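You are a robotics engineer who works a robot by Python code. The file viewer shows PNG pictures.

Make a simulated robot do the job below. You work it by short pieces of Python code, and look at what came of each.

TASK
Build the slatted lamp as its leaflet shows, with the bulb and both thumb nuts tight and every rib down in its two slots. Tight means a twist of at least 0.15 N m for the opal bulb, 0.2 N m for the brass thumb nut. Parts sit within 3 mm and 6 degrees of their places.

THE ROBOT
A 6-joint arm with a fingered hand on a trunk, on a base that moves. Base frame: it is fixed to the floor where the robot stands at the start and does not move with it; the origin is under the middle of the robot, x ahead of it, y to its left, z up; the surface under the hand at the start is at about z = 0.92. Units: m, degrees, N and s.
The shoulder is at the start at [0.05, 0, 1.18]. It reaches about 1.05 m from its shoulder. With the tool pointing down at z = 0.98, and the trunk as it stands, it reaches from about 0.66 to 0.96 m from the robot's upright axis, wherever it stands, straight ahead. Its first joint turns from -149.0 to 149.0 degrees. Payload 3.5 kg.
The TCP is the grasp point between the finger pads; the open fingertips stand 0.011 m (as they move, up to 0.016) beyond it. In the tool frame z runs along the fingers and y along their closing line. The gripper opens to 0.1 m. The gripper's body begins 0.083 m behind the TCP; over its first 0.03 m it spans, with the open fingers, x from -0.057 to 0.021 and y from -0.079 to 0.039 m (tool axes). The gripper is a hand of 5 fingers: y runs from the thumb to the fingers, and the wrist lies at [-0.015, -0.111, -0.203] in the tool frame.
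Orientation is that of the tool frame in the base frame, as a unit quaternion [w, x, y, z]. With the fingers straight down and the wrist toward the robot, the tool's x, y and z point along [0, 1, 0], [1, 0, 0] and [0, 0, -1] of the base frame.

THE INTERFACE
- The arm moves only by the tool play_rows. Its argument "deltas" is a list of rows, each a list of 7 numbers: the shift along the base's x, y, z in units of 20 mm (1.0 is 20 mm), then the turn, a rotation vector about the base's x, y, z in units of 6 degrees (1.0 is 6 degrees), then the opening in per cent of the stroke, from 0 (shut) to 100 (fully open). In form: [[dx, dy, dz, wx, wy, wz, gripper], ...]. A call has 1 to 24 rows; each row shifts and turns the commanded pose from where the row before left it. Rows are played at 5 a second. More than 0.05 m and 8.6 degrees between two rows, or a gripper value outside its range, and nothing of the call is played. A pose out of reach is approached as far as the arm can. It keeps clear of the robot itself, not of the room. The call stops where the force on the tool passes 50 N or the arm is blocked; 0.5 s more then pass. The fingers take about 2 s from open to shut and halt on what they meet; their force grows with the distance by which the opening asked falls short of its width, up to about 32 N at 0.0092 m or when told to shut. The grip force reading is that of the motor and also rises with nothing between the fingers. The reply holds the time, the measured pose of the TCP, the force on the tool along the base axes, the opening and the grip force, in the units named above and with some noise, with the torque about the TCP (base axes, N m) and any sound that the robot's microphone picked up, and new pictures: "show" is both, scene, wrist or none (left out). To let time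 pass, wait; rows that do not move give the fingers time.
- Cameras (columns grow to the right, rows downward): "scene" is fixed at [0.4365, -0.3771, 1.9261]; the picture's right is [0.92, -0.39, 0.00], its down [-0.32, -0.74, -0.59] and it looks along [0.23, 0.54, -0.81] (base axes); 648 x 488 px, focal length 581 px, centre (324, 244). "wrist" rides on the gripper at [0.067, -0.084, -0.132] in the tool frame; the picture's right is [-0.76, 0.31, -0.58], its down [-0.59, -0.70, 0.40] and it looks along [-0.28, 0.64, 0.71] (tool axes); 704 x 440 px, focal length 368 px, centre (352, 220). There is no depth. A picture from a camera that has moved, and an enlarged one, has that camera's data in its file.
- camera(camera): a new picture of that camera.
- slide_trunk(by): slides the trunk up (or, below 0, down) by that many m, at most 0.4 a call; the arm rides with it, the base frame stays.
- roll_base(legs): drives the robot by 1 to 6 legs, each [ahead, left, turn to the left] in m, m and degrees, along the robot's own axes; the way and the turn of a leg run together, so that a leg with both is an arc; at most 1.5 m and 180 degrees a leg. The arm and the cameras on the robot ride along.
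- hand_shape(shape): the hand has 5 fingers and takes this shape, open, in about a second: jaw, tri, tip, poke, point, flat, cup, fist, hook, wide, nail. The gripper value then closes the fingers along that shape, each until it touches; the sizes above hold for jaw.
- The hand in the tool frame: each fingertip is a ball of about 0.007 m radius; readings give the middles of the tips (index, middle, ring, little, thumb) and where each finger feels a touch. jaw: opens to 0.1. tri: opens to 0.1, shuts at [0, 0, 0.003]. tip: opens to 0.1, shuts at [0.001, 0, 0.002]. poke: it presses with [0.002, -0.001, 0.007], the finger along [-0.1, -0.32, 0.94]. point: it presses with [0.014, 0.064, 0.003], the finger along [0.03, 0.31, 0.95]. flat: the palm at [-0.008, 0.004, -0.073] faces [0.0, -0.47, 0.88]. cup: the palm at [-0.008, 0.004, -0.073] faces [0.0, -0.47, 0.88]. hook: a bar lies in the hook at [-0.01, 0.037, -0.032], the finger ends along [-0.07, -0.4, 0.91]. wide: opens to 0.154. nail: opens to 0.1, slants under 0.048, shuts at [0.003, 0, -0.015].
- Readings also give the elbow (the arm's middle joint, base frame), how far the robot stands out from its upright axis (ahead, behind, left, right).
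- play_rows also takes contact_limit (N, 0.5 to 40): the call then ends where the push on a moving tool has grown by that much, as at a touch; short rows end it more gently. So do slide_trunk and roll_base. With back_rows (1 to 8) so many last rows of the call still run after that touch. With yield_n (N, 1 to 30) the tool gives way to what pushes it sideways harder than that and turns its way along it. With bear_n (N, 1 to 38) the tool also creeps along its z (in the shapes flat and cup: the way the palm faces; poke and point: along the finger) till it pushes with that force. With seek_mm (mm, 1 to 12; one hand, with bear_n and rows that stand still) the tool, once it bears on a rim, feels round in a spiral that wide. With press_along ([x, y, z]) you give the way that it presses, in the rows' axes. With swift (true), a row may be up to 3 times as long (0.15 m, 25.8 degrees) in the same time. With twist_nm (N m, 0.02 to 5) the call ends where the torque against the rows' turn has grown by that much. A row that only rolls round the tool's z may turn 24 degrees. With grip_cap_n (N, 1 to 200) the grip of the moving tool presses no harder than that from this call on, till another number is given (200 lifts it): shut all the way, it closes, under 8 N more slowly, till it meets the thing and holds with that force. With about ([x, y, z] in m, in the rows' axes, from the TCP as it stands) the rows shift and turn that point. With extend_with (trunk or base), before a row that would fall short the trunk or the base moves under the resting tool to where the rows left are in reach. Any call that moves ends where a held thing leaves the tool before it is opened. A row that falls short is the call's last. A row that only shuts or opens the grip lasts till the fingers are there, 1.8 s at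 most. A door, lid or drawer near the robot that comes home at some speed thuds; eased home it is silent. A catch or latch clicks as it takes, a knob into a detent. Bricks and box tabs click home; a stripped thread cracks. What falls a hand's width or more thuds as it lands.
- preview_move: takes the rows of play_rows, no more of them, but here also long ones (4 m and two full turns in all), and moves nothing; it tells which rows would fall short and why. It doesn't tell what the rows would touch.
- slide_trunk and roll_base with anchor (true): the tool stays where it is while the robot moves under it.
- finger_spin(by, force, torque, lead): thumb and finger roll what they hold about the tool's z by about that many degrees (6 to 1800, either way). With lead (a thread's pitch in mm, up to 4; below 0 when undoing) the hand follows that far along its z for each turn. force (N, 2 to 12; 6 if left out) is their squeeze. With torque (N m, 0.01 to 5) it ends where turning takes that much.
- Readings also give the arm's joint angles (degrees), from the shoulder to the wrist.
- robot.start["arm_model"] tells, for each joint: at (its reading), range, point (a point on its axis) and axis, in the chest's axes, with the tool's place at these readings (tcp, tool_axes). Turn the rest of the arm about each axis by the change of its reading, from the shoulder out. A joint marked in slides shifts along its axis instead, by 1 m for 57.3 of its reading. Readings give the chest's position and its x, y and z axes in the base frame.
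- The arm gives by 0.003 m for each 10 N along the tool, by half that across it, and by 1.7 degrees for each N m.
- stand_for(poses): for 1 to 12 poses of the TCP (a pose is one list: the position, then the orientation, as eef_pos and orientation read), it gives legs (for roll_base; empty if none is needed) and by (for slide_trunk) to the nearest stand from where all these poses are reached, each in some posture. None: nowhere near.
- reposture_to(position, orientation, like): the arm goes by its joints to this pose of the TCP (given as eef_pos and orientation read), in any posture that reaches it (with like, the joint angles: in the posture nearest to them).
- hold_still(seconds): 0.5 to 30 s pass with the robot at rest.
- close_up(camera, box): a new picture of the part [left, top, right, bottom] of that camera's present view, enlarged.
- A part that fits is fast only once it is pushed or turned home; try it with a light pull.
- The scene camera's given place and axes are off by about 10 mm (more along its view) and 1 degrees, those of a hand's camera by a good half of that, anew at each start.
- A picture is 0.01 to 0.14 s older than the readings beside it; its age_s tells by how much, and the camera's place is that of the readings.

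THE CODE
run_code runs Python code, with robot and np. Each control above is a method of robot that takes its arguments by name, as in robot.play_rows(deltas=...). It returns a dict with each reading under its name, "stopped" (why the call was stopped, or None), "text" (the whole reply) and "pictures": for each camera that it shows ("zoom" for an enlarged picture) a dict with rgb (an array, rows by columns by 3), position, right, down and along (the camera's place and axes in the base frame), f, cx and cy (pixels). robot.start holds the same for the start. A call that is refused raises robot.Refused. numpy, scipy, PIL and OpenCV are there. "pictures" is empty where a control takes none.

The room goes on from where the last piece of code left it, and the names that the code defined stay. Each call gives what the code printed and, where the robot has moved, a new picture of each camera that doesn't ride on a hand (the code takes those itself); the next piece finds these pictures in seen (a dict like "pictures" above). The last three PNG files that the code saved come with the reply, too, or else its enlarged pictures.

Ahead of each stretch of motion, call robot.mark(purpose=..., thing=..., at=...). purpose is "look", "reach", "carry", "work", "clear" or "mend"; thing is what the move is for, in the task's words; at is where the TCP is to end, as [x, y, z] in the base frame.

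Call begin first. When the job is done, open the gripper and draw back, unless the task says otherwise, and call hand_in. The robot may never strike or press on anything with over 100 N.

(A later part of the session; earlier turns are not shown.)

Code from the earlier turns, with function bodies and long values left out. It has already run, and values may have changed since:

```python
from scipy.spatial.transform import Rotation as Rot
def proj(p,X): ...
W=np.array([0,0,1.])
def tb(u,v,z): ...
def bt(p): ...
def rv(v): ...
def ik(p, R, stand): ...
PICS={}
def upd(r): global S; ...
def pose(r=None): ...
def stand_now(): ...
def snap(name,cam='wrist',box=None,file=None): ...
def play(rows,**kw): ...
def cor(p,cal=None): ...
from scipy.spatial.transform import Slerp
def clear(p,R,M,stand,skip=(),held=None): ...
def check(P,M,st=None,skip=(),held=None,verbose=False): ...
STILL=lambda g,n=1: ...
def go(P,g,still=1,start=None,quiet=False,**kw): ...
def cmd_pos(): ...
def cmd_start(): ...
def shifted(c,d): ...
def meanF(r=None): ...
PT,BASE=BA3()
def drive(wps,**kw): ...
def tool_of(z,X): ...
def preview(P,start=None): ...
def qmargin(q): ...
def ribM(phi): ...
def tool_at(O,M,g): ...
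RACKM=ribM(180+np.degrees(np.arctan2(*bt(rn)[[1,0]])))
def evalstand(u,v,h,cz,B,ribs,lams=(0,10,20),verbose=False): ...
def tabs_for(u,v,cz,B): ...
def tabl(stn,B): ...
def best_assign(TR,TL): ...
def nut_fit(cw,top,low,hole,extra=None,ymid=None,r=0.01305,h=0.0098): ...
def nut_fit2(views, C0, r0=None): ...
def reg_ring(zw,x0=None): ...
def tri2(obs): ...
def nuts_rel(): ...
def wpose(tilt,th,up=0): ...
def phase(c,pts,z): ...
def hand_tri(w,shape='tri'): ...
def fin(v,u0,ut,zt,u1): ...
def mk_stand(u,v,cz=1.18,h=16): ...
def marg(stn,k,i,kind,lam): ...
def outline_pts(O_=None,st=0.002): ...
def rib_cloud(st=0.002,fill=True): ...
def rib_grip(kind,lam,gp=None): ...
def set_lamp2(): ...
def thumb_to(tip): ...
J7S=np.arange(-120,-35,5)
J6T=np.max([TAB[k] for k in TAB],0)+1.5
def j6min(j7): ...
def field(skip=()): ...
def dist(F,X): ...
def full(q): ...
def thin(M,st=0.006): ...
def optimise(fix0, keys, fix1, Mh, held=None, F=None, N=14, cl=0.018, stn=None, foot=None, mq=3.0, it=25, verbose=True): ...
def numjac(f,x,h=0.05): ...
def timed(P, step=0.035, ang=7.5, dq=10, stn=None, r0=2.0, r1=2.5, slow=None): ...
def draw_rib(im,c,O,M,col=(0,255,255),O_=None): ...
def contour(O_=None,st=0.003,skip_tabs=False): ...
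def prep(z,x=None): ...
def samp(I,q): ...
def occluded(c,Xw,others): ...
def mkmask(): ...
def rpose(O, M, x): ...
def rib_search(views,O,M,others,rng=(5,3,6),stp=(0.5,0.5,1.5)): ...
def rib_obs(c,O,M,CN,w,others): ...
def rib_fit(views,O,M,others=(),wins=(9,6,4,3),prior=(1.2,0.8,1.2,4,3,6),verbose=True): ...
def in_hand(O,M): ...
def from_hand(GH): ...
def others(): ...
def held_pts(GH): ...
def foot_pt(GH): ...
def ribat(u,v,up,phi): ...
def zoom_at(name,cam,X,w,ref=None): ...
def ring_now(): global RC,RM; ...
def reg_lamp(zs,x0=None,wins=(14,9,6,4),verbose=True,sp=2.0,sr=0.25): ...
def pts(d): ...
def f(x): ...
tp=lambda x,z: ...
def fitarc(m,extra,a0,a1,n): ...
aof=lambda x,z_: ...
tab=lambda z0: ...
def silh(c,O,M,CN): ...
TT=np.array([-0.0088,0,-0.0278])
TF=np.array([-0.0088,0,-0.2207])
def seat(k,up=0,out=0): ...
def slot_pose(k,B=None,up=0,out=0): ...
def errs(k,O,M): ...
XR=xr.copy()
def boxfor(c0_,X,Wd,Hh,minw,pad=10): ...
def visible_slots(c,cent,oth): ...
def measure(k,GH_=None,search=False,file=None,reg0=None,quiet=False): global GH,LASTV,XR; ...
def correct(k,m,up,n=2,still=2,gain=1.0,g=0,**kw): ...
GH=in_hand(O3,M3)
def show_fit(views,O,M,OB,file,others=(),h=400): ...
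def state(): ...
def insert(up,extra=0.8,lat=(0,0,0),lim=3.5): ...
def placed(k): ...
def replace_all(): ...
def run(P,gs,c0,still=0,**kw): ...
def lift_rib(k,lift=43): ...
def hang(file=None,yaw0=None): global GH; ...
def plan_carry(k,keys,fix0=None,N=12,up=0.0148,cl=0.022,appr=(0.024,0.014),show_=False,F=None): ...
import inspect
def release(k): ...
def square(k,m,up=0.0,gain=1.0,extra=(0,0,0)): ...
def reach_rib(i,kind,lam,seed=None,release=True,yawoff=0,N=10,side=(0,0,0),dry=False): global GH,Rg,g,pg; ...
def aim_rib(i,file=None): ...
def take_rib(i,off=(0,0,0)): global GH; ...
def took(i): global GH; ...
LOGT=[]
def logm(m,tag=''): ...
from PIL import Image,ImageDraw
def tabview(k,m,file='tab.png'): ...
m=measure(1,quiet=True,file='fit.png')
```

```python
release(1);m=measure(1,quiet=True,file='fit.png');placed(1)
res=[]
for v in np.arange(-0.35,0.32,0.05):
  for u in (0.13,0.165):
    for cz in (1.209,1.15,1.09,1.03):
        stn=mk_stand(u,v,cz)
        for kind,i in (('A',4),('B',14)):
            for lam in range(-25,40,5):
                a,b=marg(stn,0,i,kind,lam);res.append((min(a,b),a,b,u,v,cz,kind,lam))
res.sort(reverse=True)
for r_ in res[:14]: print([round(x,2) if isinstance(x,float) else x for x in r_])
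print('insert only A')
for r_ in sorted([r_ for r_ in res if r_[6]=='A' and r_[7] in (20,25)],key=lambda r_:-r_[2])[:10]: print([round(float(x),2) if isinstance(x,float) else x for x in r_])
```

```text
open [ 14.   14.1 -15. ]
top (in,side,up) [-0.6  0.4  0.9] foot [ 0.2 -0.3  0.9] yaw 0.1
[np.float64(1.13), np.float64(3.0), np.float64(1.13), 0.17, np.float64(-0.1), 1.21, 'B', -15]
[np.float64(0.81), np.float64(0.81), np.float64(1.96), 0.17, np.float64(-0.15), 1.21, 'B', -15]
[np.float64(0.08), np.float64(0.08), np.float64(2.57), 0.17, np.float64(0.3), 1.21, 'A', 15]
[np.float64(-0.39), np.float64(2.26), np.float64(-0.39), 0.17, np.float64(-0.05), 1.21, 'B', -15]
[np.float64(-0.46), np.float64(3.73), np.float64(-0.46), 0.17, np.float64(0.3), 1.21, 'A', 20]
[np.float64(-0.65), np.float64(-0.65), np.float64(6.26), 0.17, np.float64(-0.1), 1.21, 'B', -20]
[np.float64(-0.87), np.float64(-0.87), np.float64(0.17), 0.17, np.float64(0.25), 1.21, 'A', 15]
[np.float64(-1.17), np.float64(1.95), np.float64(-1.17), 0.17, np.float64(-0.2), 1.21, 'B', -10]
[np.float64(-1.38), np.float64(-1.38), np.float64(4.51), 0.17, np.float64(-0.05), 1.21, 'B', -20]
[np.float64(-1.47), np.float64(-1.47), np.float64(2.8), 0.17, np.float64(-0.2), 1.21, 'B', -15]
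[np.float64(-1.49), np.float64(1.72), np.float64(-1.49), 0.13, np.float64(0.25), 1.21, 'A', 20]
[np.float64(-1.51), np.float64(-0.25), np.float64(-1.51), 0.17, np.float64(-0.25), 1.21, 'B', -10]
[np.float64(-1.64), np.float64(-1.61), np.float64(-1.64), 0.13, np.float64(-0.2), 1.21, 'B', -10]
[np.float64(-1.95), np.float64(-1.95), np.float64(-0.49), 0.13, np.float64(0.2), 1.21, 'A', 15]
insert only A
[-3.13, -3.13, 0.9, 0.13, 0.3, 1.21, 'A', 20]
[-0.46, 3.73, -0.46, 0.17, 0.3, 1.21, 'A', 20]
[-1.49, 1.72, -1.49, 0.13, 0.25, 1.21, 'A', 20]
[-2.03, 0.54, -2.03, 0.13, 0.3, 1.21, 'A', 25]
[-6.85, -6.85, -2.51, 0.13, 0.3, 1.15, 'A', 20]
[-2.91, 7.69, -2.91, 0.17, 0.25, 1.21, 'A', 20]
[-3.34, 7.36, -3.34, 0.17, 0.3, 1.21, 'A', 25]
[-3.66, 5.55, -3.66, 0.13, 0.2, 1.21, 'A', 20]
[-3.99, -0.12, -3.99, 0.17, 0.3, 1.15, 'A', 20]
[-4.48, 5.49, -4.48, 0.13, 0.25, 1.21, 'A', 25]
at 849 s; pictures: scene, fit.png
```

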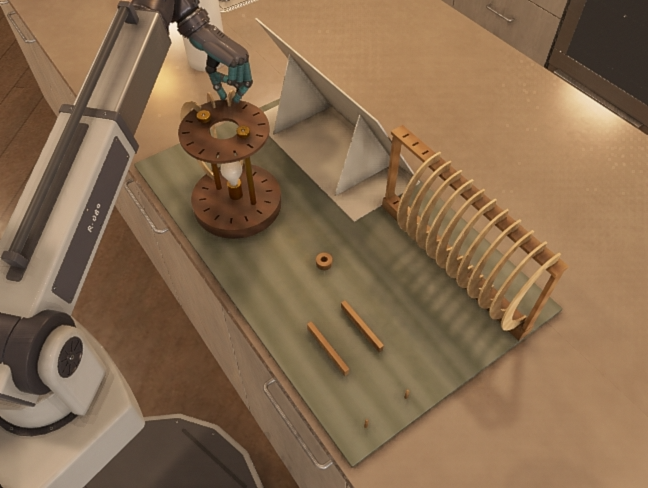

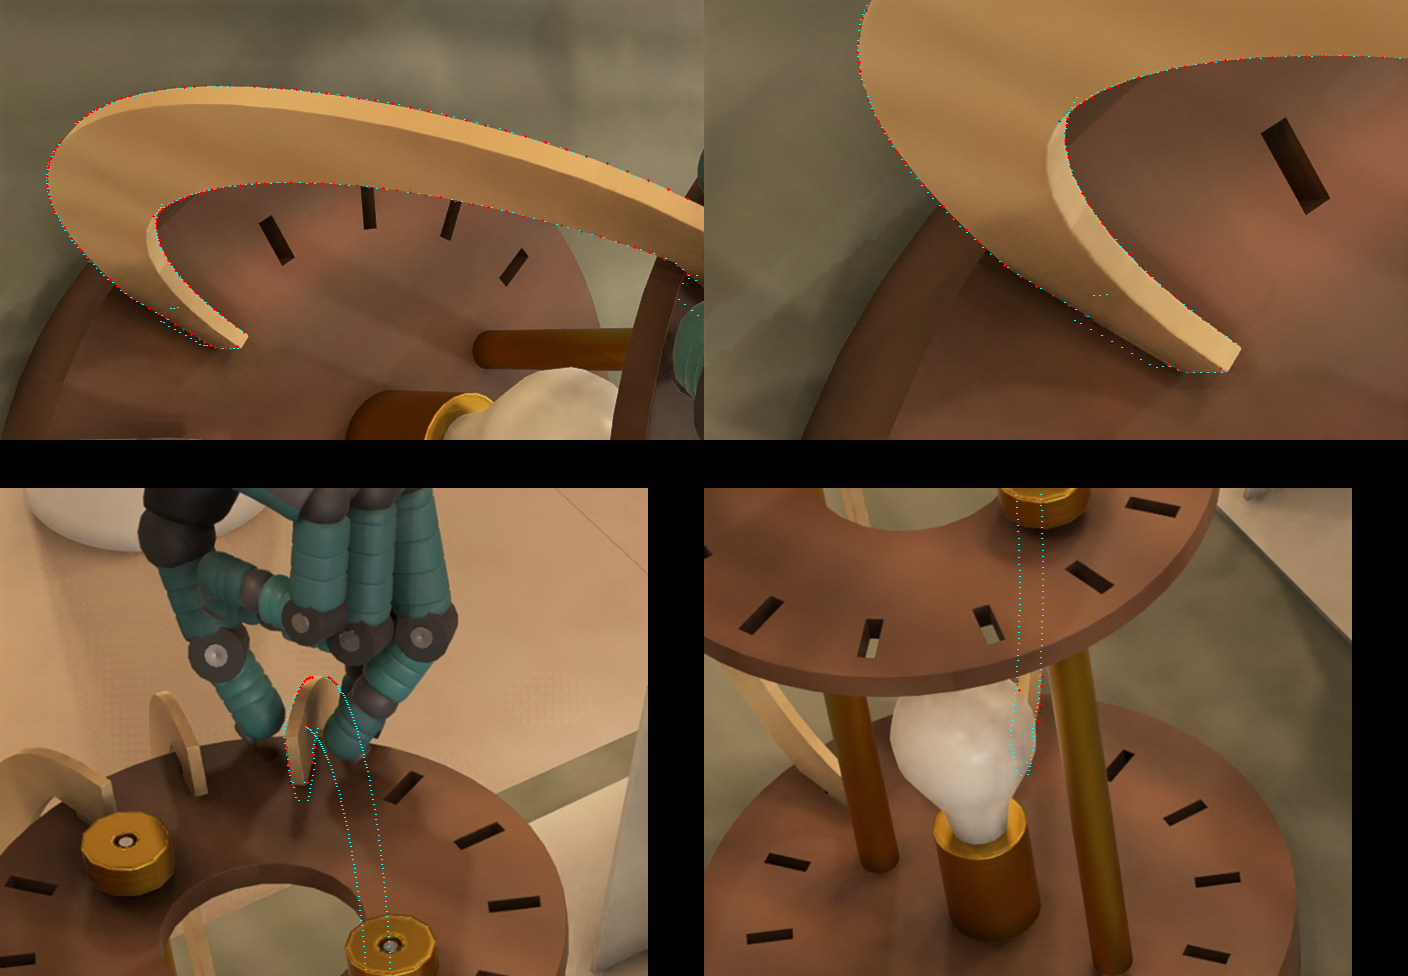

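```python
def detail(stn,k,i,kind,lam):
    g=rib_grip(kind,lam);O=PT[f'rib{i}']
    for nm,pz in [('pick',tool_at(O,RACKM,g)),('lift',tool_at(O+W*0.045,RACKM,g)),('over',tool_at(*seat(k,0.035,0.02),g)),('seat',tool_at(*seat(k),g))]:
        q=ik(*pz,stn)[0];print(' ',nm,q.round(1),'j6min',round(float(j6min(q[6])),1),'m',round(qmargin(q),1))
for a in [((0.165,-0.1),'B',-15,14),((0.165,-0.2),'B',-10,14),((0.165,-0.2),'B',-15,14),((0.165,0.3),'A',15,4),((0.165,0.07),'A',15,4)]:
    print(a);detail(mk_stand(*a[0],1.209),0,a[3],a[1],a[2])
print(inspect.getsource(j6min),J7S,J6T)
print(robot.start['arm_model'])
print([bt(PT[f'rib{i}']).round(3) for i in (4,14)])
```

```text
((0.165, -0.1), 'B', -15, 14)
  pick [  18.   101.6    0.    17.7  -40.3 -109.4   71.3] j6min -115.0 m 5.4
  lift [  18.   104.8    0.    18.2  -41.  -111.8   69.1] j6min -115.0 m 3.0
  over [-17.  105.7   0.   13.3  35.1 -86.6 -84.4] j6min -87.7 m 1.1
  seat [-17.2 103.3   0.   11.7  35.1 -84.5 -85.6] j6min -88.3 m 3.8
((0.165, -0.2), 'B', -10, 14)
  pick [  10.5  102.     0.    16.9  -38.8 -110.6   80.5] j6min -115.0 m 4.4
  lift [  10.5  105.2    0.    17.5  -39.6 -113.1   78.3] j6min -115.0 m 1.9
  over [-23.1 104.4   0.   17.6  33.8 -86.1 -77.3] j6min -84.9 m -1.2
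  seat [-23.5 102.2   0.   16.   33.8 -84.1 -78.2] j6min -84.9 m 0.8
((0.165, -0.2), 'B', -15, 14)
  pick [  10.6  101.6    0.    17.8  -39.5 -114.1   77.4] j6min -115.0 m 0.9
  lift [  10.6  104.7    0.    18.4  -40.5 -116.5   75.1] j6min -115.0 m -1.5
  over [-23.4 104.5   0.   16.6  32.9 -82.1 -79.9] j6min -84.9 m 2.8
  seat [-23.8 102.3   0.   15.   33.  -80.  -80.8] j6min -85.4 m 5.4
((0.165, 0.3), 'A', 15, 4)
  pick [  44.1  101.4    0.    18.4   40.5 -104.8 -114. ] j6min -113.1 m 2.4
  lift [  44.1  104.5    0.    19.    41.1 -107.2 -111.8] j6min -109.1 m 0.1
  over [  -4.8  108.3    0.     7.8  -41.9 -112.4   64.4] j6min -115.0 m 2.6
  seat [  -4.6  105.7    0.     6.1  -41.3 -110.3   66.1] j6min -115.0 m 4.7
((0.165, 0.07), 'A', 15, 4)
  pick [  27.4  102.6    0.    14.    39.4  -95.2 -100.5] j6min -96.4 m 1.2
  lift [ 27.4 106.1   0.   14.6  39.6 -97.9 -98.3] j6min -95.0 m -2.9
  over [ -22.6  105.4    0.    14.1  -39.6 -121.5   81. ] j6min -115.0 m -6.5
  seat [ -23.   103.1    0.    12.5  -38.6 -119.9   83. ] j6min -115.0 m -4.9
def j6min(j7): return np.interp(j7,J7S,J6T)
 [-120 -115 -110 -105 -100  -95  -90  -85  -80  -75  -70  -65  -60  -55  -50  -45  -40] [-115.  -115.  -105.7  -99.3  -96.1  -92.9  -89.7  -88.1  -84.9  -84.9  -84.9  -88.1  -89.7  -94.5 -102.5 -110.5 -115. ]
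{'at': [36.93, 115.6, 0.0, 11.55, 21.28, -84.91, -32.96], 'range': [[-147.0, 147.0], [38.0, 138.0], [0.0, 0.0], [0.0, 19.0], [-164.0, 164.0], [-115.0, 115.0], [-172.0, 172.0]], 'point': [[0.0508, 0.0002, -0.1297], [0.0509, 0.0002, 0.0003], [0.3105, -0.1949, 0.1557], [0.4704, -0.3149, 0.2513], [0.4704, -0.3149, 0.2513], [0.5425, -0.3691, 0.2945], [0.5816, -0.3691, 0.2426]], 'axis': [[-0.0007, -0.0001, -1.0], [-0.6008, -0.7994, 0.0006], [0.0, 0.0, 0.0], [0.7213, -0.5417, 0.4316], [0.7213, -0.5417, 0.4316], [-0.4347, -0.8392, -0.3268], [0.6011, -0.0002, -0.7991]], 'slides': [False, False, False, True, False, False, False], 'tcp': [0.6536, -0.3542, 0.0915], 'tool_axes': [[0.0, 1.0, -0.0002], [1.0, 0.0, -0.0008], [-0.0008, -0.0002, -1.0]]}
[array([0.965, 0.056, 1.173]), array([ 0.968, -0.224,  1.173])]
at 849 s; pictures: none, as the robot has not moved
```

```python
def marg2(stn,k,i,kind,lam):
    g=rib_grip(kind,lam);O=PT[f'rib{i}']
    a=min(qmargin(ik(*tool_at(O+W*dz,RACKM,g),stn)[0]) for dz in (0,0.043));b=min(qmargin(ik(*tool_at(*seat(k,up,out),g),stn)[0]) for up,out in ((0,0),(0.024,0.014)))
    return a,b
SEQ2=[(0,'B',14),(13,'B',13),(12,'B',12),(11,'B',11),(4,'A',4),(5,'A',5),(6,'A',6),(7,'A',7),(7,'B',10),(8,'B',10),(9,'B',9),(10,'B',8)]
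for v in (-0.08,-0.11,-0.14,-0.17,-0.2):
    stn=mk_stand(0.165,v,1.209);out=[]
    for k,kind,i in SEQ2:
        b=max((min(marg2(stn,k,i,kind,lam)),lam) for lam in np.arange(-25,40,2.5));out.append(f'{k}{kind}:{b[0]:.1f}@{b[1]:.0f}')
    print(v,' '.join(out))
```

```text
-0.08 0B:1.4@-15 13B:7.8@-8 12B:27.9@20 11B:18.7@38 4A:23.6@38 5A:5.4@22 6A:0.6@18 7A:0.4@20 7B:8.4@25 8B:10.7@2 9B:6.6@0 10B:7.0@0
-0.11 0B:2.2@-15 13B:9.1@25 12B:28.5@25 11B:21.1@38 4A:26.2@38 5A:10.2@25 6A:3.7@20 7A:3.7@22 7B:11.0@30 8B:13.1@8 9B:8.8@2 10B:9.4@5
-0.14 0B:1.4@-15 13B:11.0@18 12B:28.2@25 11B:23.8@38 4A:26.5@38 5A:15.1@30 6A:7.1@22 7A:5.8@25 7B:13.5@38 8B:14.3@12 9B:10.8@8 10B:11.8@10
-0.17 0B:0.3@-12 13B:13.6@8 12B:25.4@22 11B:26.8@38 4A:26.6@38 5A:20.3@35 6A:10.4@25 7A:8.6@25 7B:14.3@38 8B:16.7@15 9B:12.0@12 10B:14.0@15
-0.2 0B:0.3@-12 13B:11.4@5 12B:22.6@22 11B:30.1@32 4A:25.2@38 5A:26.1@38 6A:13.7@28 7A:12.4@28 7B:13.9@38 8B:19.1@20 9B:14.1@15 10B:16.3@20
at 849 s; pictures: none, as the robot has not moved
```

```python
c0=cmd_start();p,R=c0;back=(W*0.6-R[:,2]*0.4);back/=np.linalg.norm(back)
P=[(p+back*0.012,R),(p+back*0.030,R),(p+back*0.048+tb(0,-0.006,0),R),(p+back*0.056+tb(0,-0.016,0),R)]
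Qs,Cl=check(P,hand_tri(0.014));print([round(qmargin(q),1) for q in Qs],Cl);print(preview(P,c0)['text'][:100])
pe=P[-1][0];s0=stand_now()
for f in np.linspace(0,1,6):
    d=tb(0.003,-0.197,0)*f;print(clear(pe+d,R,hand_tri(0.014),[s0[0]+d[0],s0[1]+d[1],s0[2],s0[3]],(),None))
```

```text
n 4 qmin [ -27.1  104.4   11.2  -42.3 -114.7   61.1] qmax [ -26.   108.1   11.8  -41.2 -112.6   64.6] dq 1.5 clear (0.0049, 'L1', 't2') at 0
[np.float64(2.4), np.float64(1.3), np.float64(0.5), np.float64(0.3)] [(0.0049, 'L1', 't2'), (0.0181, 'L1', 'f02'), (0.0337, 'L1', 't2'), (0.04, 'L1', 't2')]
every row is in reach
fingertips at the last pose, as now bent (base frame): [[0.65, 0.558, 1.215], 
(0.04, 'L1', 't2')
(0.0467, 'L1', 't2')
(0.0487, 'nutA', 't2')
(0.0462, 'nutA', 't2')
(0.0598, 'ring', 't2')
(0.0777, 'ring', 't2')
at 849 s; pictures: scene
```

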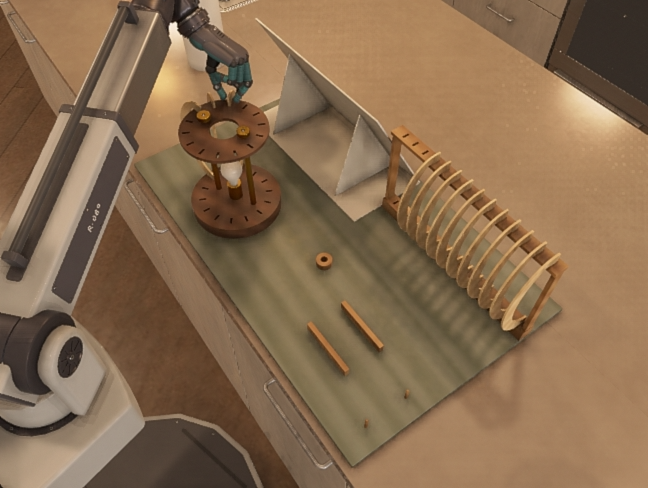

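```python
ax=R[:,1]
sg=max((1,-1),key=lambda s:qmargin(ik(P[-1][0],rv(ax*4*s)@R,s0)[0]))
P=[(p_,rv(ax*sg*a)@R) for (p_,_),a in zip(P,(0,1.2,3,4.5))];Qs,Cl=check(P,hand_tri(0.014));print([round(qmargin(q),1) for q in Qs])
robot.mark(purpose='clear',thing='rib',at=list(map(float,P[-1][0])))
go(P,14,still=0,start=c0)
g=rib_grip('B',-15);pg,Rg=tool_at(PT['rib14'],RACKM,g)
robot.mark(purpose='reach',thing='rib',at=list(map(float,pg)))
drive([(0.164,-0.122,16)]);print(stand_now(),[round(x,1) for x in marg2(stand_now(),0,14,'B',-15)])
for lam in (-13,-14,-15,-16,-17): print(lam,np.round(marg2(stand_now(),0,14,'B',lam),1))
```

```text
n 4 qmin [ -27.1  104.4   10.8  -41.2 -112.9   63.9] qmax [ -25.9  108.8   11.4  -40.7 -111.9   64.6] dq 1.7 clear (0.0049, 'L1', 't2') at 0
[np.float64(2.4), np.float64(2.1), np.float64(2.3), np.float64(3.1)]
t 849.9 stop None at [0.7397 0.4119 1.2212] err mm [ 0.9 -1.  -0.4] deg [-0.04 -0.07  0.06] F [-0.4  0.1 -0.5] w 0.0131 gf 0.0
t 851.9 None base [ 0.165 -0.124 15.8  ] want (0.164, -0.122, 16) w 0.0131 gf 0.1 []
[0.1854, -0.0818, np.float64(27.838593520339977), 1.2105] [np.float64(2.4), np.float64(2.5)]
-13 [3.8 0.2]
-14 [3.1 1.3]
-15 [2.4 2.5]
-16 [1.8 3.6]
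-17 [1.1 4.8]
at 852 s; pictures: scene
```

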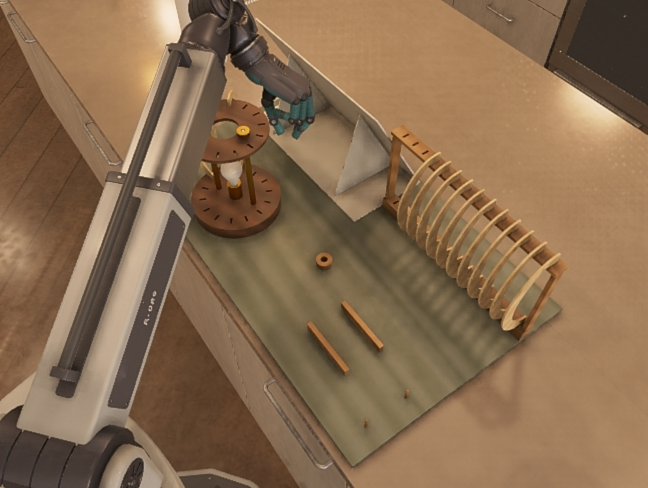

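```python
def reach_rib(i,kind,lam,seed=None,N=10,side=(0,0,0),dry=False,retreat=True,cl=0.024):
    global pg,Rg,g,GH
    g=rib_grip(kind,lam);pg,Rg=tool_at(PT[f'rib{i}']-W*0.0005,RACKM,g);F=field();c0=cmd_start();p,R=c0
    back=(W*0.6-R[:,2]*0.4);back/=np.linalg.norm(back);side=np.array(side)
    fix0=[c0,(p+back*0.012+side,R),(p+back*0.028+side,R)] if retreat else [c0];y=Rg[:,1]*0.001
    if seed is None: seed=[((p+pg)/2+W*0.07,Slerp([0,1],Rot.from_matrix([R,Rg]))(0.5).as_matrix())]
    Pw,Q,cst=optimise(fix0,seed,[(pg-Rg[:,2]*0.038+y,Rg),(pg-Rg[:,2]*0.016+y,Rg)],hand_tri(0.014),F=F,N=N,cl=cl,verbose=False)
    P=timed(Pw,step=0.04,ang=8,dq=11);Qs,Cl=check(P[2:-2],hand_tri(0.014));mm=min(qmargin(q) for q in Qs);print('cost',round(cst,1),'margin',round(mm,1),'rows',len(P),'clear',[int(c[0]*1000) for c in Cl])
    t=preview(P[:24],c0)['text']
    if dry: print(t[:200]);return P
    assert min(c[0] for c in Cl)>0.005
    assert 'every row' in t,t
    robot.mark(purpose='reach',thing='rib',at=list(map(float,pg)))
    r=go(P,[14]*5+[9.5]*(len(P)-5),still=1,start=c0);print('tips y',np.array(S['fingertips'])[[0,1,4],1]*1000);return r
r=reach_rib(14,'B',-16,retreat=False)
d=aim_rib(14,'fit.png')
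```

```text
n 12 qmin [ -19.2  104.3   10.3  -41.3 -111.6   65.1] qmax [  15.9  109.2   18.5  -40.9 -107.6   70. ] dq 3.5 clear (0.0255, 'rib14', 'f02') at 11
cost 8.1 margin 1.8 rows 16 clear [107, 109, 108, 97, 86, 77, 69, 62, 54, 47, 39, 25]
t 856.3 stop None at [ 0.951  -0.2252  1.1802] err mm [-1.9 -0.4 -2.2] deg [ 0.17 -0.05  0.23] F [-0.8  0.1  0.5] w 0.0119 gf 0.0
tips y [ 11.5  12.2 -13.5]
rib seen at [-0.1 -0.1 -1.1] n 60
at 856 s; pictures: scene, fit.png
```

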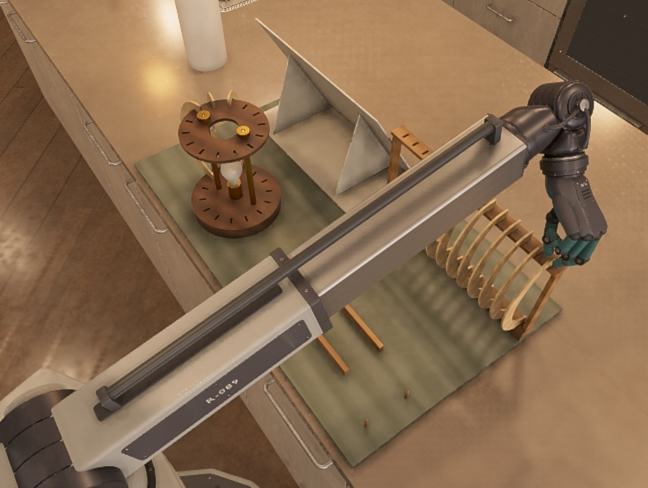

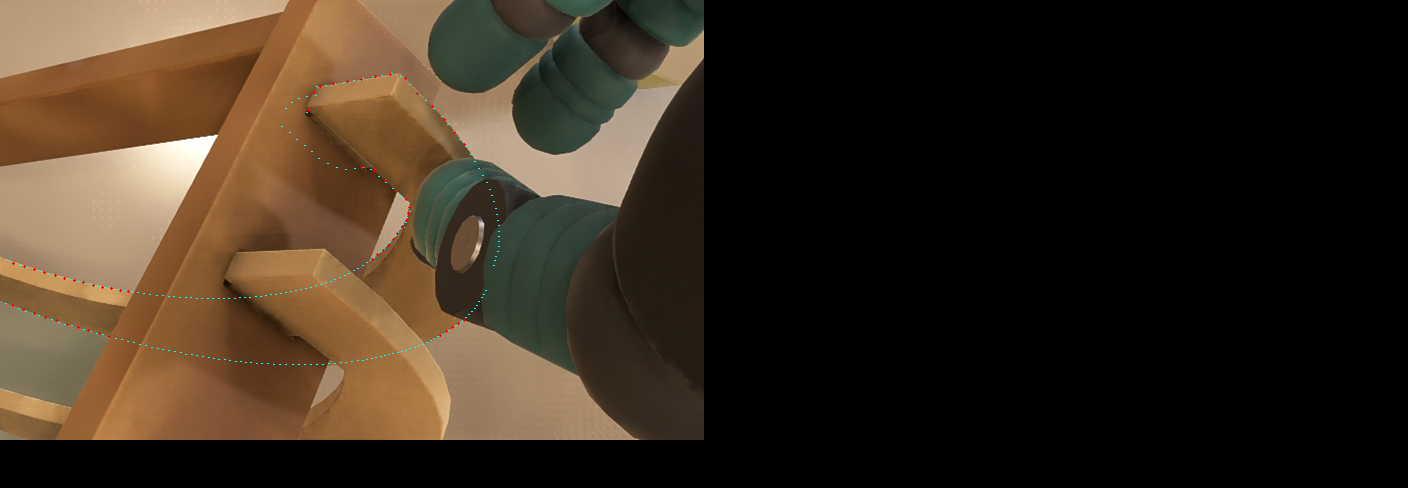

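```python
take_rib(14,off=(1.5,0,0.3));lift_rib(0);print(S['joint angles'])
def hang(file=None,yaw0=None,scene=False):
    global GH
    O,M=from_hand(GH);ft=np.array(S['fingertips']);y0=np.degrees(np.arctan2(ft[0,1]-ft[1,1],0.0165))*-1 if yaw0 is None else yaw0
    O,M=rpose(O,M,[0,0,0,0,0,y0]);cw=cor(snap('_w'));e=outline_pts(st=0.004);Xr=O+np.c_[e[:,0],0*e[:,0],e[:,1]]@M.T
    vs=[prep(snap('_w1',box=boxfor(cw,Xr,704,440,200,35)))]
    if scene: vs.append(prep(snap('_s1',cam='scene',box=boxfor(cor(PICS['s0']),Xr,648,488,96,10))))
    (O1,M1),b=rib_search(vs,O,M,others(),rng=(4,2.5,6))
    O2,M2,OB=rib_fit(vs,O1,M1,others(),prior=(1.0,0.5,0.5,4,3,6));GH=in_hand(O2,M2);print('hangs',np.degrees(Rot.from_matrix(RACKM.T@M2).as_rotvec()).round(1),np.round(b,1),'grip at',(GH[0]*1000).round(1))
    if file: show_fit(vs,O2,M2,OB,file)
hang('fit.png',scene=True)
```

```text
t 859.9 None at [ 0.9509 -0.223   1.169 ] F [-0.3  0.3  0.1] T [-0.02  0.02  0.04] w 0.0024 gf 8.7 ['touch: [[0.0076, 0.0028, 0.0024], [-0.008, 0.0018, 0.0045], -, -, [0.0001, -0.0019, 0.0022]]']
[ 8.6  6.9 -7.2]
t 862.0 None at [ 0.9517 -0.2249  1.2127] F [-0.4  0.2  0.1] T [ 0.    0.02 -0.04] w 0.0011 gf 7.9 ['touch: [[0.0087, 0.0045, 0.0029], [-0.0079, 0.0009, 0.0043], -, -, [-0.0013, -0.0021, 0.004]]']
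[16.1, 104.6, 0.0, 18.7, -41.0, -113.6, 70.1]
rib fit n [114, 161] med 0.31 x [-0.99  1.59  0.65 -0.32 -0.06  2.15]
hangs [ -0.2   0.4 -11.4] [129.6   0.    0.5   1.5] grip at [-16.4  -0.   -4. ]
at 862 s; pictures: scene, fit.png
```

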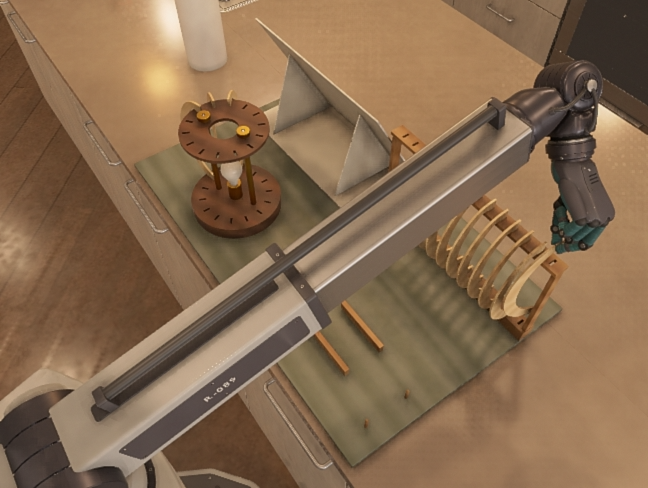

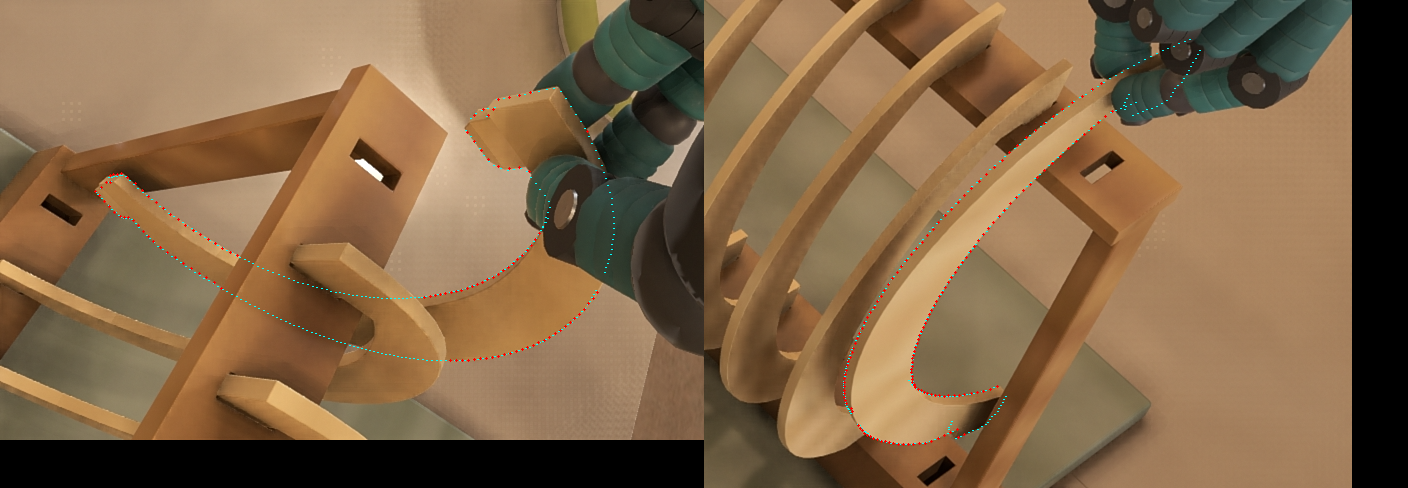

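```python
P,c0,ok=plan_carry(0,[(0.86,-0.19,0.05,155),(0.80,0.0,0.05,110),(0.80,0.2,0.04,60),(0.79,0.35,0.035,32)],show_=True,N=14);print(ok,len(P))
print(ik(*P[-1],stand_now())[0].round(1))
```

```text
n 38 qmin [ -18.4  104.    11.3  -46.5 -114.2  -97.4] qmax [ 16.2 119.9  18.2  40.1 -82.1  70.1] dq 6.9 clear (0.0034, 'rack', 'held') at 0
cost 29.5 margins [1, 1, 2, 6, 7, 7, 7, 6, 5, 4, 3, 3, 4, 4, 5, 6, 8, 9, 11, 12, 14, 15, 16, 18, 18, 13, 6, 4, 2, 3, 3, 5, 5, 5, 4, 1, 1, 1]
clear [3, 16, 25, 28, 24, 30, 40, 49, 58, 67, 75, 85, 92, 98, 104, 108, 111, 108, 103, 97, 95, 79, 60, 43, 35, 30, 26, 24, 24, 23, 26, 31, 41, 56, 34, 14, 5, 3]
every row is in reach

[ 0.959  -0.2266  1.2177] phi 169 foot [ 0.9488 -0.2254  0.9957]
[ 0.9064 -0.2249  1.2266] phi 172 foot [ 0.8975 -0.2282  1.0046]
[ 0.8674 -0.2003  1.2433] phi -174 foot [ 0.8561 -0.2197  1.0222]
[ 0.8606 -0.1513  1.2689] phi -161 foot [ 0.8305 -0.1582  1.0489]
[ 0.8672 -0.0962  1.2905] phi -147 foot [ 0.8118 -0.0959  1.0753]
[ 0.8746 -0.0408  1.3075] phi -133 foot [ 0.7971 -0.0439  1.0992]
[0.8767 0.013  1.3213] phi -118 foot [ 0.7848 -0.0008  1.1195]
[0.8743 0.0635 1.3331] phi -103 foot [0.7785 0.0354 1.1346]
[0.8683 0.1092 1.3428] phi -88 foot [0.7788 0.0676 1.1438]
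[0.8573 0.1517 1.3507] phi -74 foot [0.7799 0.0996 1.1491]
[0.8446 0.1887 1.3554] phi -60 foot [0.7879 0.1324 1.1481]
[0.8292 0.2226 1.3581] phi -46 foot [0.795  0.1684 1.1454]
[0.8134 0.2527 1.3561] phi -32 foot [0.8054 0.2092 1.1383]
[0.7973 0.28   1.3496] phi -19 foot [0.8134 0.254  1.1296]
[0.7797 0.3065 1.3353] phi -6 foot [0.8163 0.3046 1.1162]
[0.7703 0.3332 1.3122] phi 8 foot [0.8146 0.3525 1.0954]
[0.7663 0.3631 1.2724] phi 22 foot [0.8029 0.3927 1.0552]
[0.7581 0.3875 1.217 ] phi 28 foot [0.7786 0.4059 0.9965]
[0.7429 0.3892 1.1885] phi 26 foot [0.7514 0.3935 0.9665]
True 38
[-18.4 104.    0.   13.5  37.4 -90.6 -93.5]
at 862 s; pictures: scene
```

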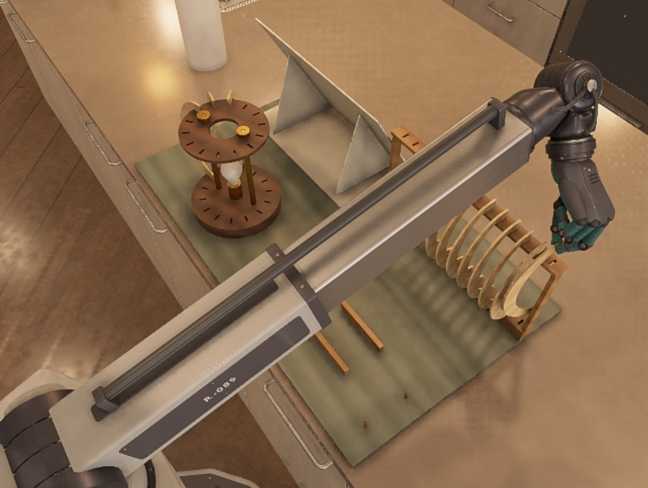

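```python
best=[]
for keys in ([(0.86,-0.19,0.05,200),(0.80,0.0,0.05,260),(0.77,0.18,0.04,320),(0.78,0.33,0.035,372)],[(0.85,-0.2,0.05,210),(0.76,-0.05,0.05,290),(0.74,0.12,0.04,350),(0.77,0.28,0.035,380)]):
    P,c0,ok=plan_carry(0,keys,show_=True,N=14);print(ok,len(P));best.append((P,c0,ok))
```

```text
n 35 qmin [ -18.4  104.     5.6  -45.5 -114.2  -93.5] qmax [ 16.2 113.8  18.2  37.4 -78.6  70.1] dq 6.1 clear (0.0034, 'rack', 'held') at 0
cost 18.3 margins [1, 1, 2, 5, 7, 9, 11, 13, 15, 17, 19, 21, 23, 25, 24, 23, 23, 22, 22, 23, 23, 24, 25, 25, 20, 13, 10, 6, 5, 5, 5, 4, 1, 1, 1]
clear [3, 15, 23, 24, 24, 35, 47, 57, 65, 72, 77, 78, 79, 80, 81, 81, 81, 81, 73, 62, 55, 51, 61, 67, 61, 58, 57, 56, 48, 43, 37, 26, 13, 5, 3]
every row is in reach

[ 0.9591 -0.2266  1.2177] phi 169 foot [ 0.9489 -0.2254  0.9957]
[ 0.9088 -0.2249  1.2243] phi 172 foot [ 0.897  -0.2267  1.0024]
[ 0.8775 -0.2023  1.2222] phi -174 foot [ 0.8566 -0.2172  1.0015]
[ 0.8579 -0.1688  1.2215] phi -160 foot [ 0.8267 -0.19    1.0025]
[ 0.8443 -0.1304  1.2229] phi -145 foot [ 0.8075 -0.1556  1.0052]
[ 0.8334 -0.0897  1.2247] phi -131 foot [ 0.7942 -0.1185  1.0079]
[ 0.8236 -0.0475  1.227 ] phi -116 foot [ 0.7853 -0.0796  1.0105]
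[ 0.8144 -0.0041  1.2293] phi -101 foot [ 0.7798 -0.0394  1.0127]
[0.8057 0.04   1.2315] phi -86 foot [0.7771 0.0024 1.0145]
[0.7974 0.0848 1.2336] phi -72 foot [0.7769 0.0463 1.0158]
[0.7894 0.1301 1.2353] phi -57 foot [0.7789 0.0928 1.0166]
[0.7818 0.1759 1.2364] phi -43 foot [0.7826 0.1424 1.0168]
[0.7748 0.222  1.2364] phi -28 foot [0.7874 0.1957 1.0162]
[0.7683 0.2681 1.2348] phi -14 foot [0.7919 0.2523 1.0145]
[0.7625 0.3143 1.2304] phi 1 foot [0.7939 0.3116 1.0104]
[0.7571 0.3605 1.2199] phi 15 foot [0.787  0.3698 1.    ]
[0.7518 0.3931 1.1965] phi 26 foot [0.761  0.3977 0.9745]
[0.7394 0.3871 1.1866] phi 26 foot [0.7479 0.3914 0.9646]
True 35
n 35 qmin [ -18.4  104.     1.6  -44.6 -114.2  -93.6] qmax [ 16.2 115.5  18.2  37.4 -74.9  70.1] dq 6.2 clear (0.0034, 'rack', 'held') at 0
cost 18.8 margins [1, 1, 2, 5, 8, 11, 14, 17, 20, 22, 21, 18, 15, 12, 10, 8, 7, 7, 6, 7, 8, 10, 12, 14, 14, 10, 6, 5, 4, 5, 5, 4, 1, 1, 1]
clear [3, 16, 24, 24, 24, 34, 44, 53, 62, 68, 75, 78, 80, 81, 82, 83, 84, 84, 79, 72, 65, 59, 53, 62, 71, 68, 65, 62, 52, 46, 40, 28, 13, 5, 3]
every row is in reach

[ 0.959  -0.2266  1.2177] phi 169 foot [ 0.9488 -0.2254  0.9957]
[ 0.9076 -0.2248  1.2244] phi 172 foot [ 0.896  -0.2266  1.0025]
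[ 0.8736 -0.2042  1.2238] phi -174 foot [ 0.857  -0.2174  1.0026]
[ 0.8504 -0.1755  1.2242] phi -159 foot [ 0.8304 -0.1943  1.0037]
[ 0.8322 -0.1431  1.2258] phi -144 foot [ 0.8126 -0.1659  1.0057]
[ 0.8161 -0.1079  1.2279] phi -129 foot [ 0.8002 -0.135   1.0079]
[ 0.8015 -0.0704  1.2301] phi -114 foot [ 0.7913 -0.102   1.0104]
[ 0.7882 -0.0311  1.2321] phi -99 foot [ 0.7854 -0.0667  1.0128]
[0.7762 0.01   1.2339] phi -84 foot [ 0.7823 -0.029   1.0153]
[0.766  0.0534 1.2354] phi -70 foot [0.7812 0.0119 1.0177]
[0.758  0.0979 1.2366] phi -55 foot [0.7823 0.0562 1.0197]
[0.7523 0.1436 1.2372] phi -40 foot [0.785  0.1043 1.021 ]
[0.7493 0.1907 1.2374] phi -25 foot [0.789  0.1572 1.0213]
[0.7482 0.2399 1.2364] phi -10 foot [0.7928 0.2165 1.02  ]
[0.7497 0.2934 1.2328] phi 5 foot [0.7951 0.2849 1.0155]
[0.7523 0.3514 1.2226] phi 18 foot [0.7895 0.3591 1.0037]
[0.7517 0.393  1.1967] phi 26 foot [0.7612 0.3977 0.9748]
[0.7394 0.3871 1.1866] phi 26 foot [0.7479 0.3914 0.9646]
True 35
at 862 s; pictures: scene
```

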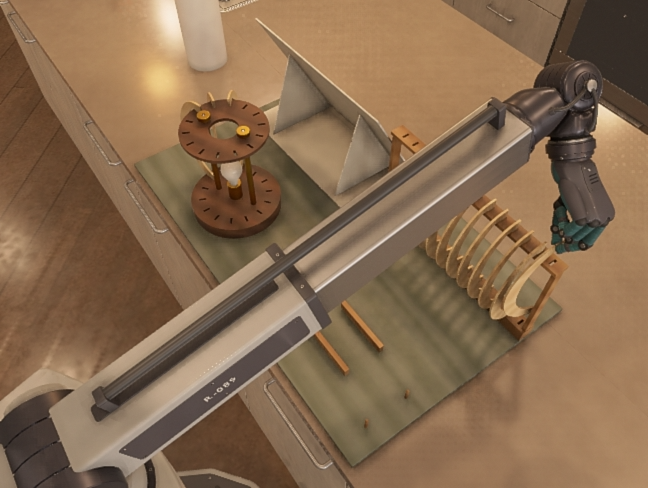

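```python
P,c0,ok=best[0]
t=preview(P[1::2][:-4]+P[-8:],c0)['text'];print(t[:200])
assert 'every row' in t
go(P,0,still=2,start=c0);print(S['joint angles'],np.array(S['fingertips'])[[0,1,4],1]*1000)
m=measure(0,search=dict(rng=(2.5,2,6)),file='fit.png');logm(m,'arrive')
```

```text
every row is in reach
fingertips at the last pose, as now bent (base frame): [[0.642, 0.546, 1.177], [0.656, 0.556, 1.181], [0.674, 0.538, 1.241], [0.676, 0.545, 1.251], [0.66, 0.541, 1.179]]
t 870.6 stop None at [0.7564 0.396  1.1798] err mm [ 2.2  1.6 -2.8] deg [ 0.2  -0.13  0.3 ] F [ 0.5 -0.1 -1. ] w 0.0049 gf 8.0
[-18.2, 103.8, 0.0, 13.6, 37.7, -90.5, -94.0] [10.   6.3 -7.3]
reg n [(22, 0), (68, 0)] shift [ 0.51  1.91 -0.29] rot [-0.02 -0.22  0.19] med 0.58
search [73.9  0.5 -2.   0. ]
rib fit n [88, 0, 46] med 0.57 x [ 1.94  0.45  0.32 -0.11  0.51 -0.86]
top (in,side,up) [-2.5 -1.5 11.9] foot [ 1.2 -0.1 12. ] yaw -0.4
at 871 s; pictures: scene, fit.png
```

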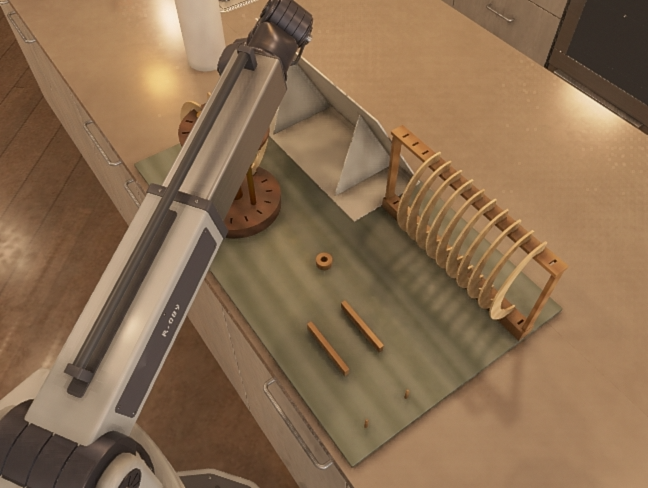

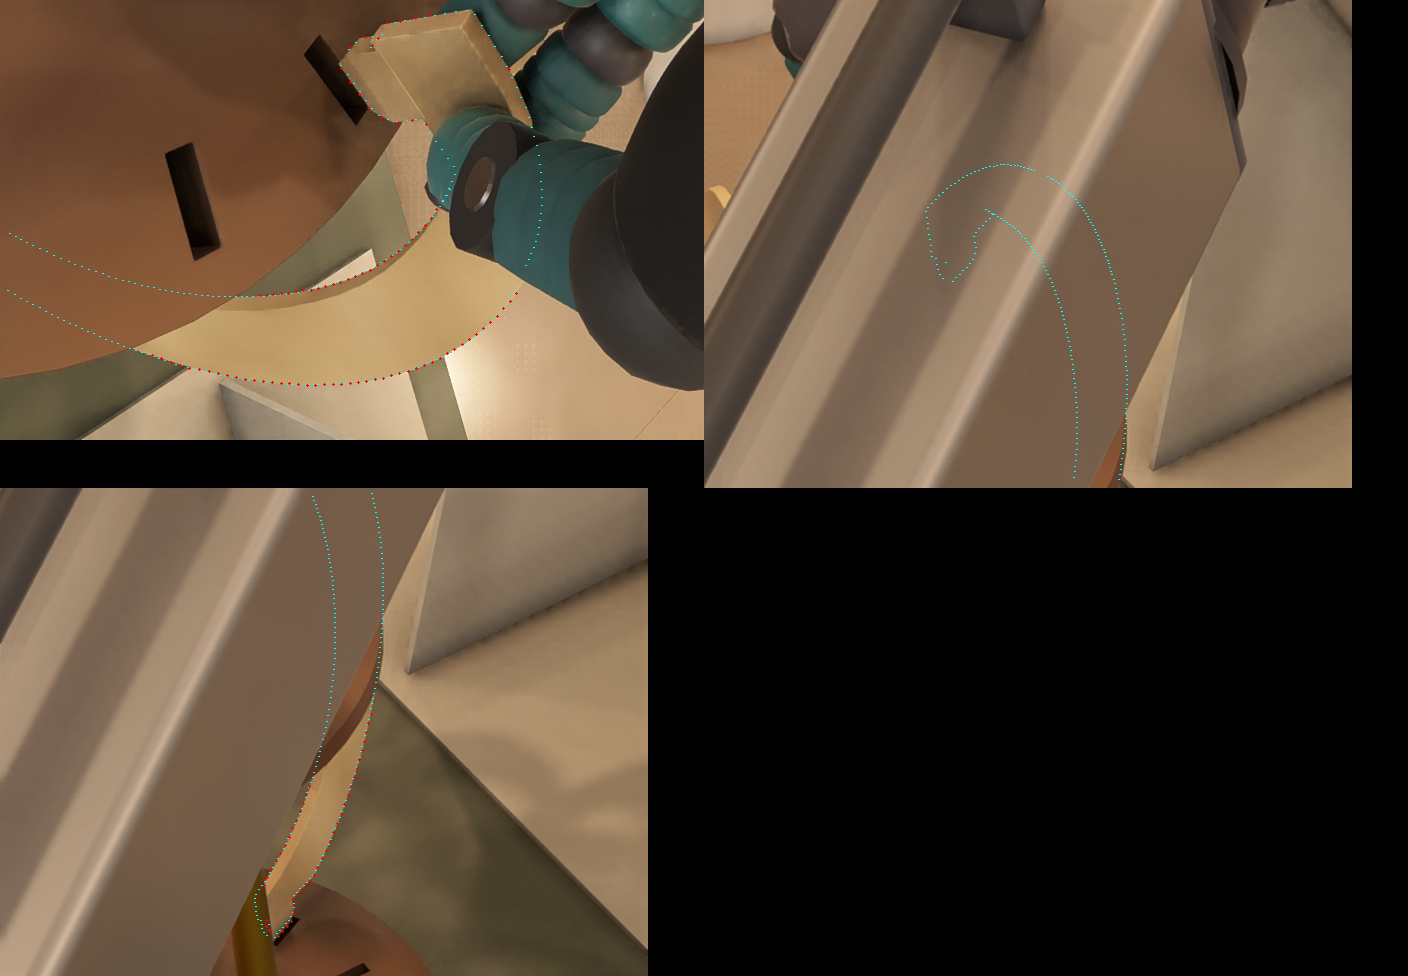

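```python
correct(0,m,0.0113,n=1)
m=measure(0,quiet=False);logm(m,'c1');tabview(0,m);print(S['joint angles'])
```

```text
moved [-1.9 -2.7 -0.4] [ 0.85 -0.79  0.38]  gf 7.2 t 871.6
reg n [(18, 0), (75, 0)] shift [-0.21  1.64  0.5 ] rot [ 0.   -0.18  0.11] med 0.62
rib fit n [79, 0, 45] med 0.55 x [-0.56  0.43  0.03  0.02 -0.08  0.37]
top (in,side,up) [ 1.7  1.3 12.3] foot [ 1.9  0.4 12.3] yaw 0.2
[-18.0, 103.8, 0.0, 13.2, 38.1, -89.9, -95.1]
at 872 s; pictures: scene, tab.png
```

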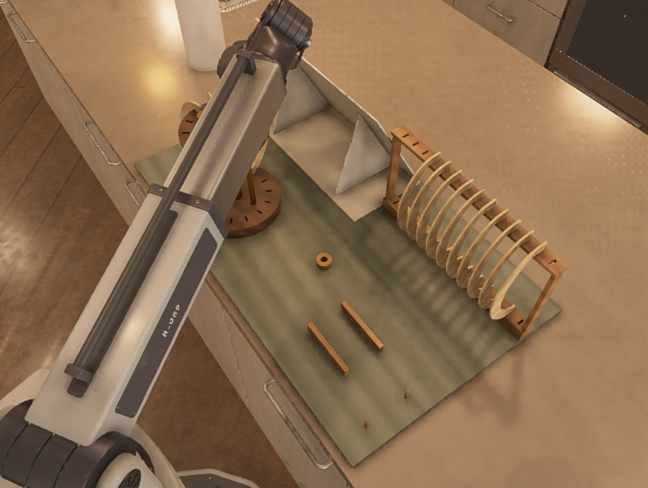

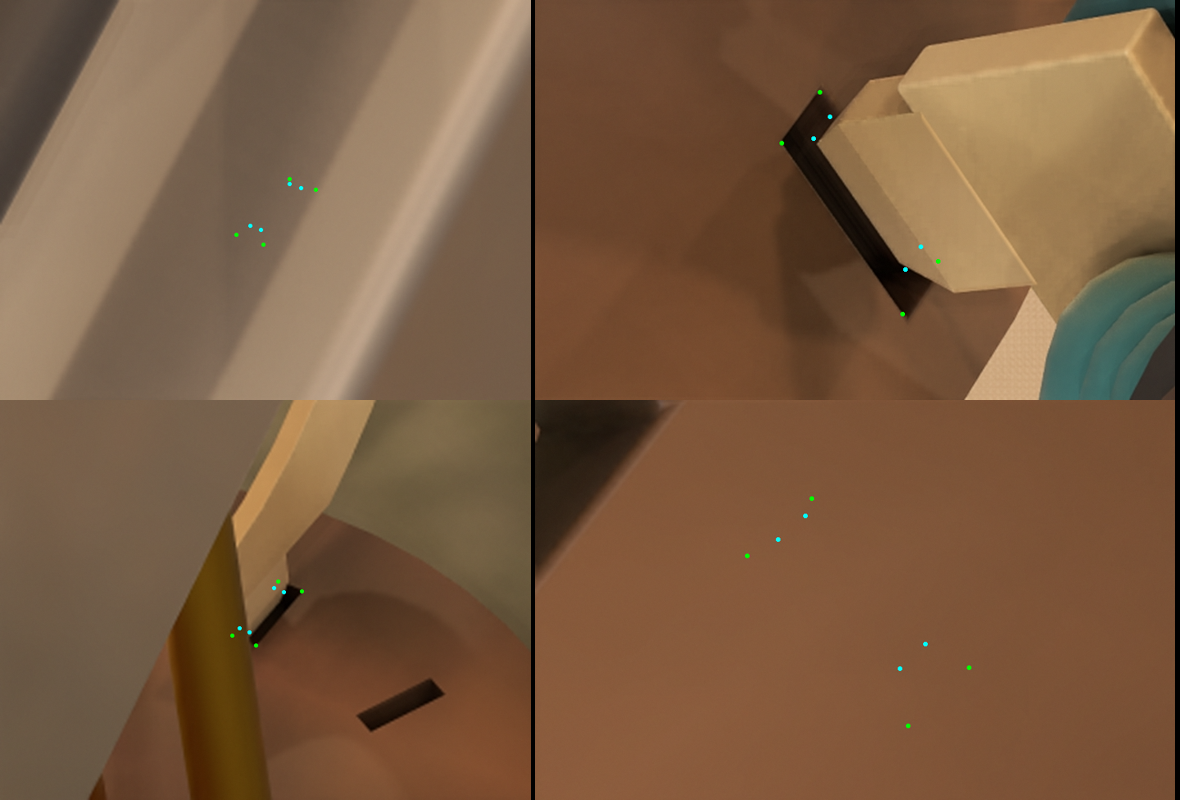

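```python
for L in LOGT: print(L['tag'],L['t'],'cmd',(bt(L['cmd'])*1000).round(1),'read-cmd',(bt(L['p']-L['cmd'])*1000).round(1),'true-cmd',(bt(L['pr']-L['cmd'])*1000).round(1),L['q'])
def fresh():
    z=robot.camera(camera='wrist')['pictures']['wrist'];Rc=np.array([z['right'],z['down'],z['along']]).T
    return np.array(z['position']),Rc
p,R=pose()
for _ in range(4):
    c,Rc=fresh();print((R.T@(c-p)*1000).round(1),(R.T@Rc).round(4)[:,2])
```

```text
arrive 844.2 cmd [ 735.8  426.  1179.9] read-cmd [ 0.3  0.6 -1.8] true-cmd [ 1.5  1.7 -0.9] [ -27.9  104.4    0.    10.8  -43.2 -109.8   61.5]
c1 845.1 cmd [ 733.6  424.2 1178.7] read-cmd [ 0.5  0.1 -0.5] true-cmd [ 1.9  0.9 -1.5] [ -27.   104.4    0.    11.2  -41.1 -112.6   64.6]
ins 846.9 cmd [ 733.6  424.1 1166.1] read-cmd [ 0.4 -0.9  0.8] true-cmd [0.2 0.6 0.6] [ -27.   103.5    0.    11.   -40.8 -111.9   65.1]
arrive 870.6 cmd [ 754.6  394.5 1182.6] read-cmd [ 1.7  1.5 -2.8] true-cmd [ 2.3  3.4 -3. ] [-18.2 103.8   0.   13.6  37.7 -90.5 -94. ]
c1 871.6 cmd [ 752.7  391.9 1182.2] read-cmd [ 0.8 -0.2 -2.7] true-cmd [ 0.6  1.5 -2.1] [-18.  103.8   0.   13.2  38.1 -89.9 -95.1]
[  66.6  -84.9 -132.6] [-0.2834  0.6404  0.7138]
[  66.6  -84.9 -132.6] [-0.2834  0.6404  0.7138]
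[  66.6  -84.9 -132.6] [-0.2834  0.6404  0.7138]
[  66.6  -84.9 -132.6] [-0.2834  0.6404  0.7138]
at 872 s; pictures: none, as the robot has not moved
```

```python
def correct(k,m,up,n=1,still=2,gain=1.0,g=0,rg=0.6,**kw):
    O,M=m[:2];Ot,Mt=seat(k,up);dR=Mt@M.T;pr=m[5];d=(Ot+dR@(pr-O)-pr)*gain;w=np.degrees(Rot.from_matrix(dR).as_rotvec())*gain
    res=pose()[0]-cmd_pos();d=d+res*np.array([rg,rg,0.3])
    rows=[list(map(float,np.r_[d/0.02/n,w/6/n,g]))]*n+STILL(g,still);r=play(rows,**kw);print('moved',(bt(d)*1000).round(1),bt(w).round(2),r['stopped'] or '','gf',r['grip_force'],'t',r['time']);return r
def insert(up,extra=0.8,lat=(0,0,0),lim=3.5):
    res=(pose()[0]-cmd_pos())*1000;D=up+extra-res[2];n=int(np.ceil(D/2.2));rows=[[0,0,-D/n/20,0,0,0,0] for _ in range(n)];rows[0][:2]=list(map(float,(np.array(lat)[:2]+0.5*res[:2])/20))
    r=play(rows+STILL(0,2),contact_limit=lim);print('insert',round(D,1),r['stopped'] or 'full way','F',meanF().round(1),'gf',r['grip_force'],'t',r['time'],[l for l in r['text'].split('\n') if l.startswith('sound')]);return r
correct(0,m,0.0108,gain=0.85)
m=measure(0,quiet=False);logm(m,'c2');tabview(0,m);print(S['joint angles'],(bt(LOGT[-1]['p']-LOGT[-1]['cmd'])*1000).round(1))
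```

```text
moved [ 1.2  1.6 -2.1] [-0.18 -0.15 -0.16]  gf 8.7 t 872.3
reg n [(18, 0), (73, 0)] shift [1.34 0.71 0.11] rot [ 0.04 -0.26  0.1 ] med 0.6
rib fit n [81, 0, 43] med 0.55 x [-0.   -0.33 -1.72 -0.72 -0.73  0.73]
top (in,side,up) [-1.2  2.1  9.1] foot [ 1.3 -0.9  9.1] yaw 0.9
[-18.1, 103.6, 0.0, 13.2, 38.1, -89.7, -95.1] [ 1.1 -0.4 -2.1]
at 872 s; pictures: scene, tab.png
```

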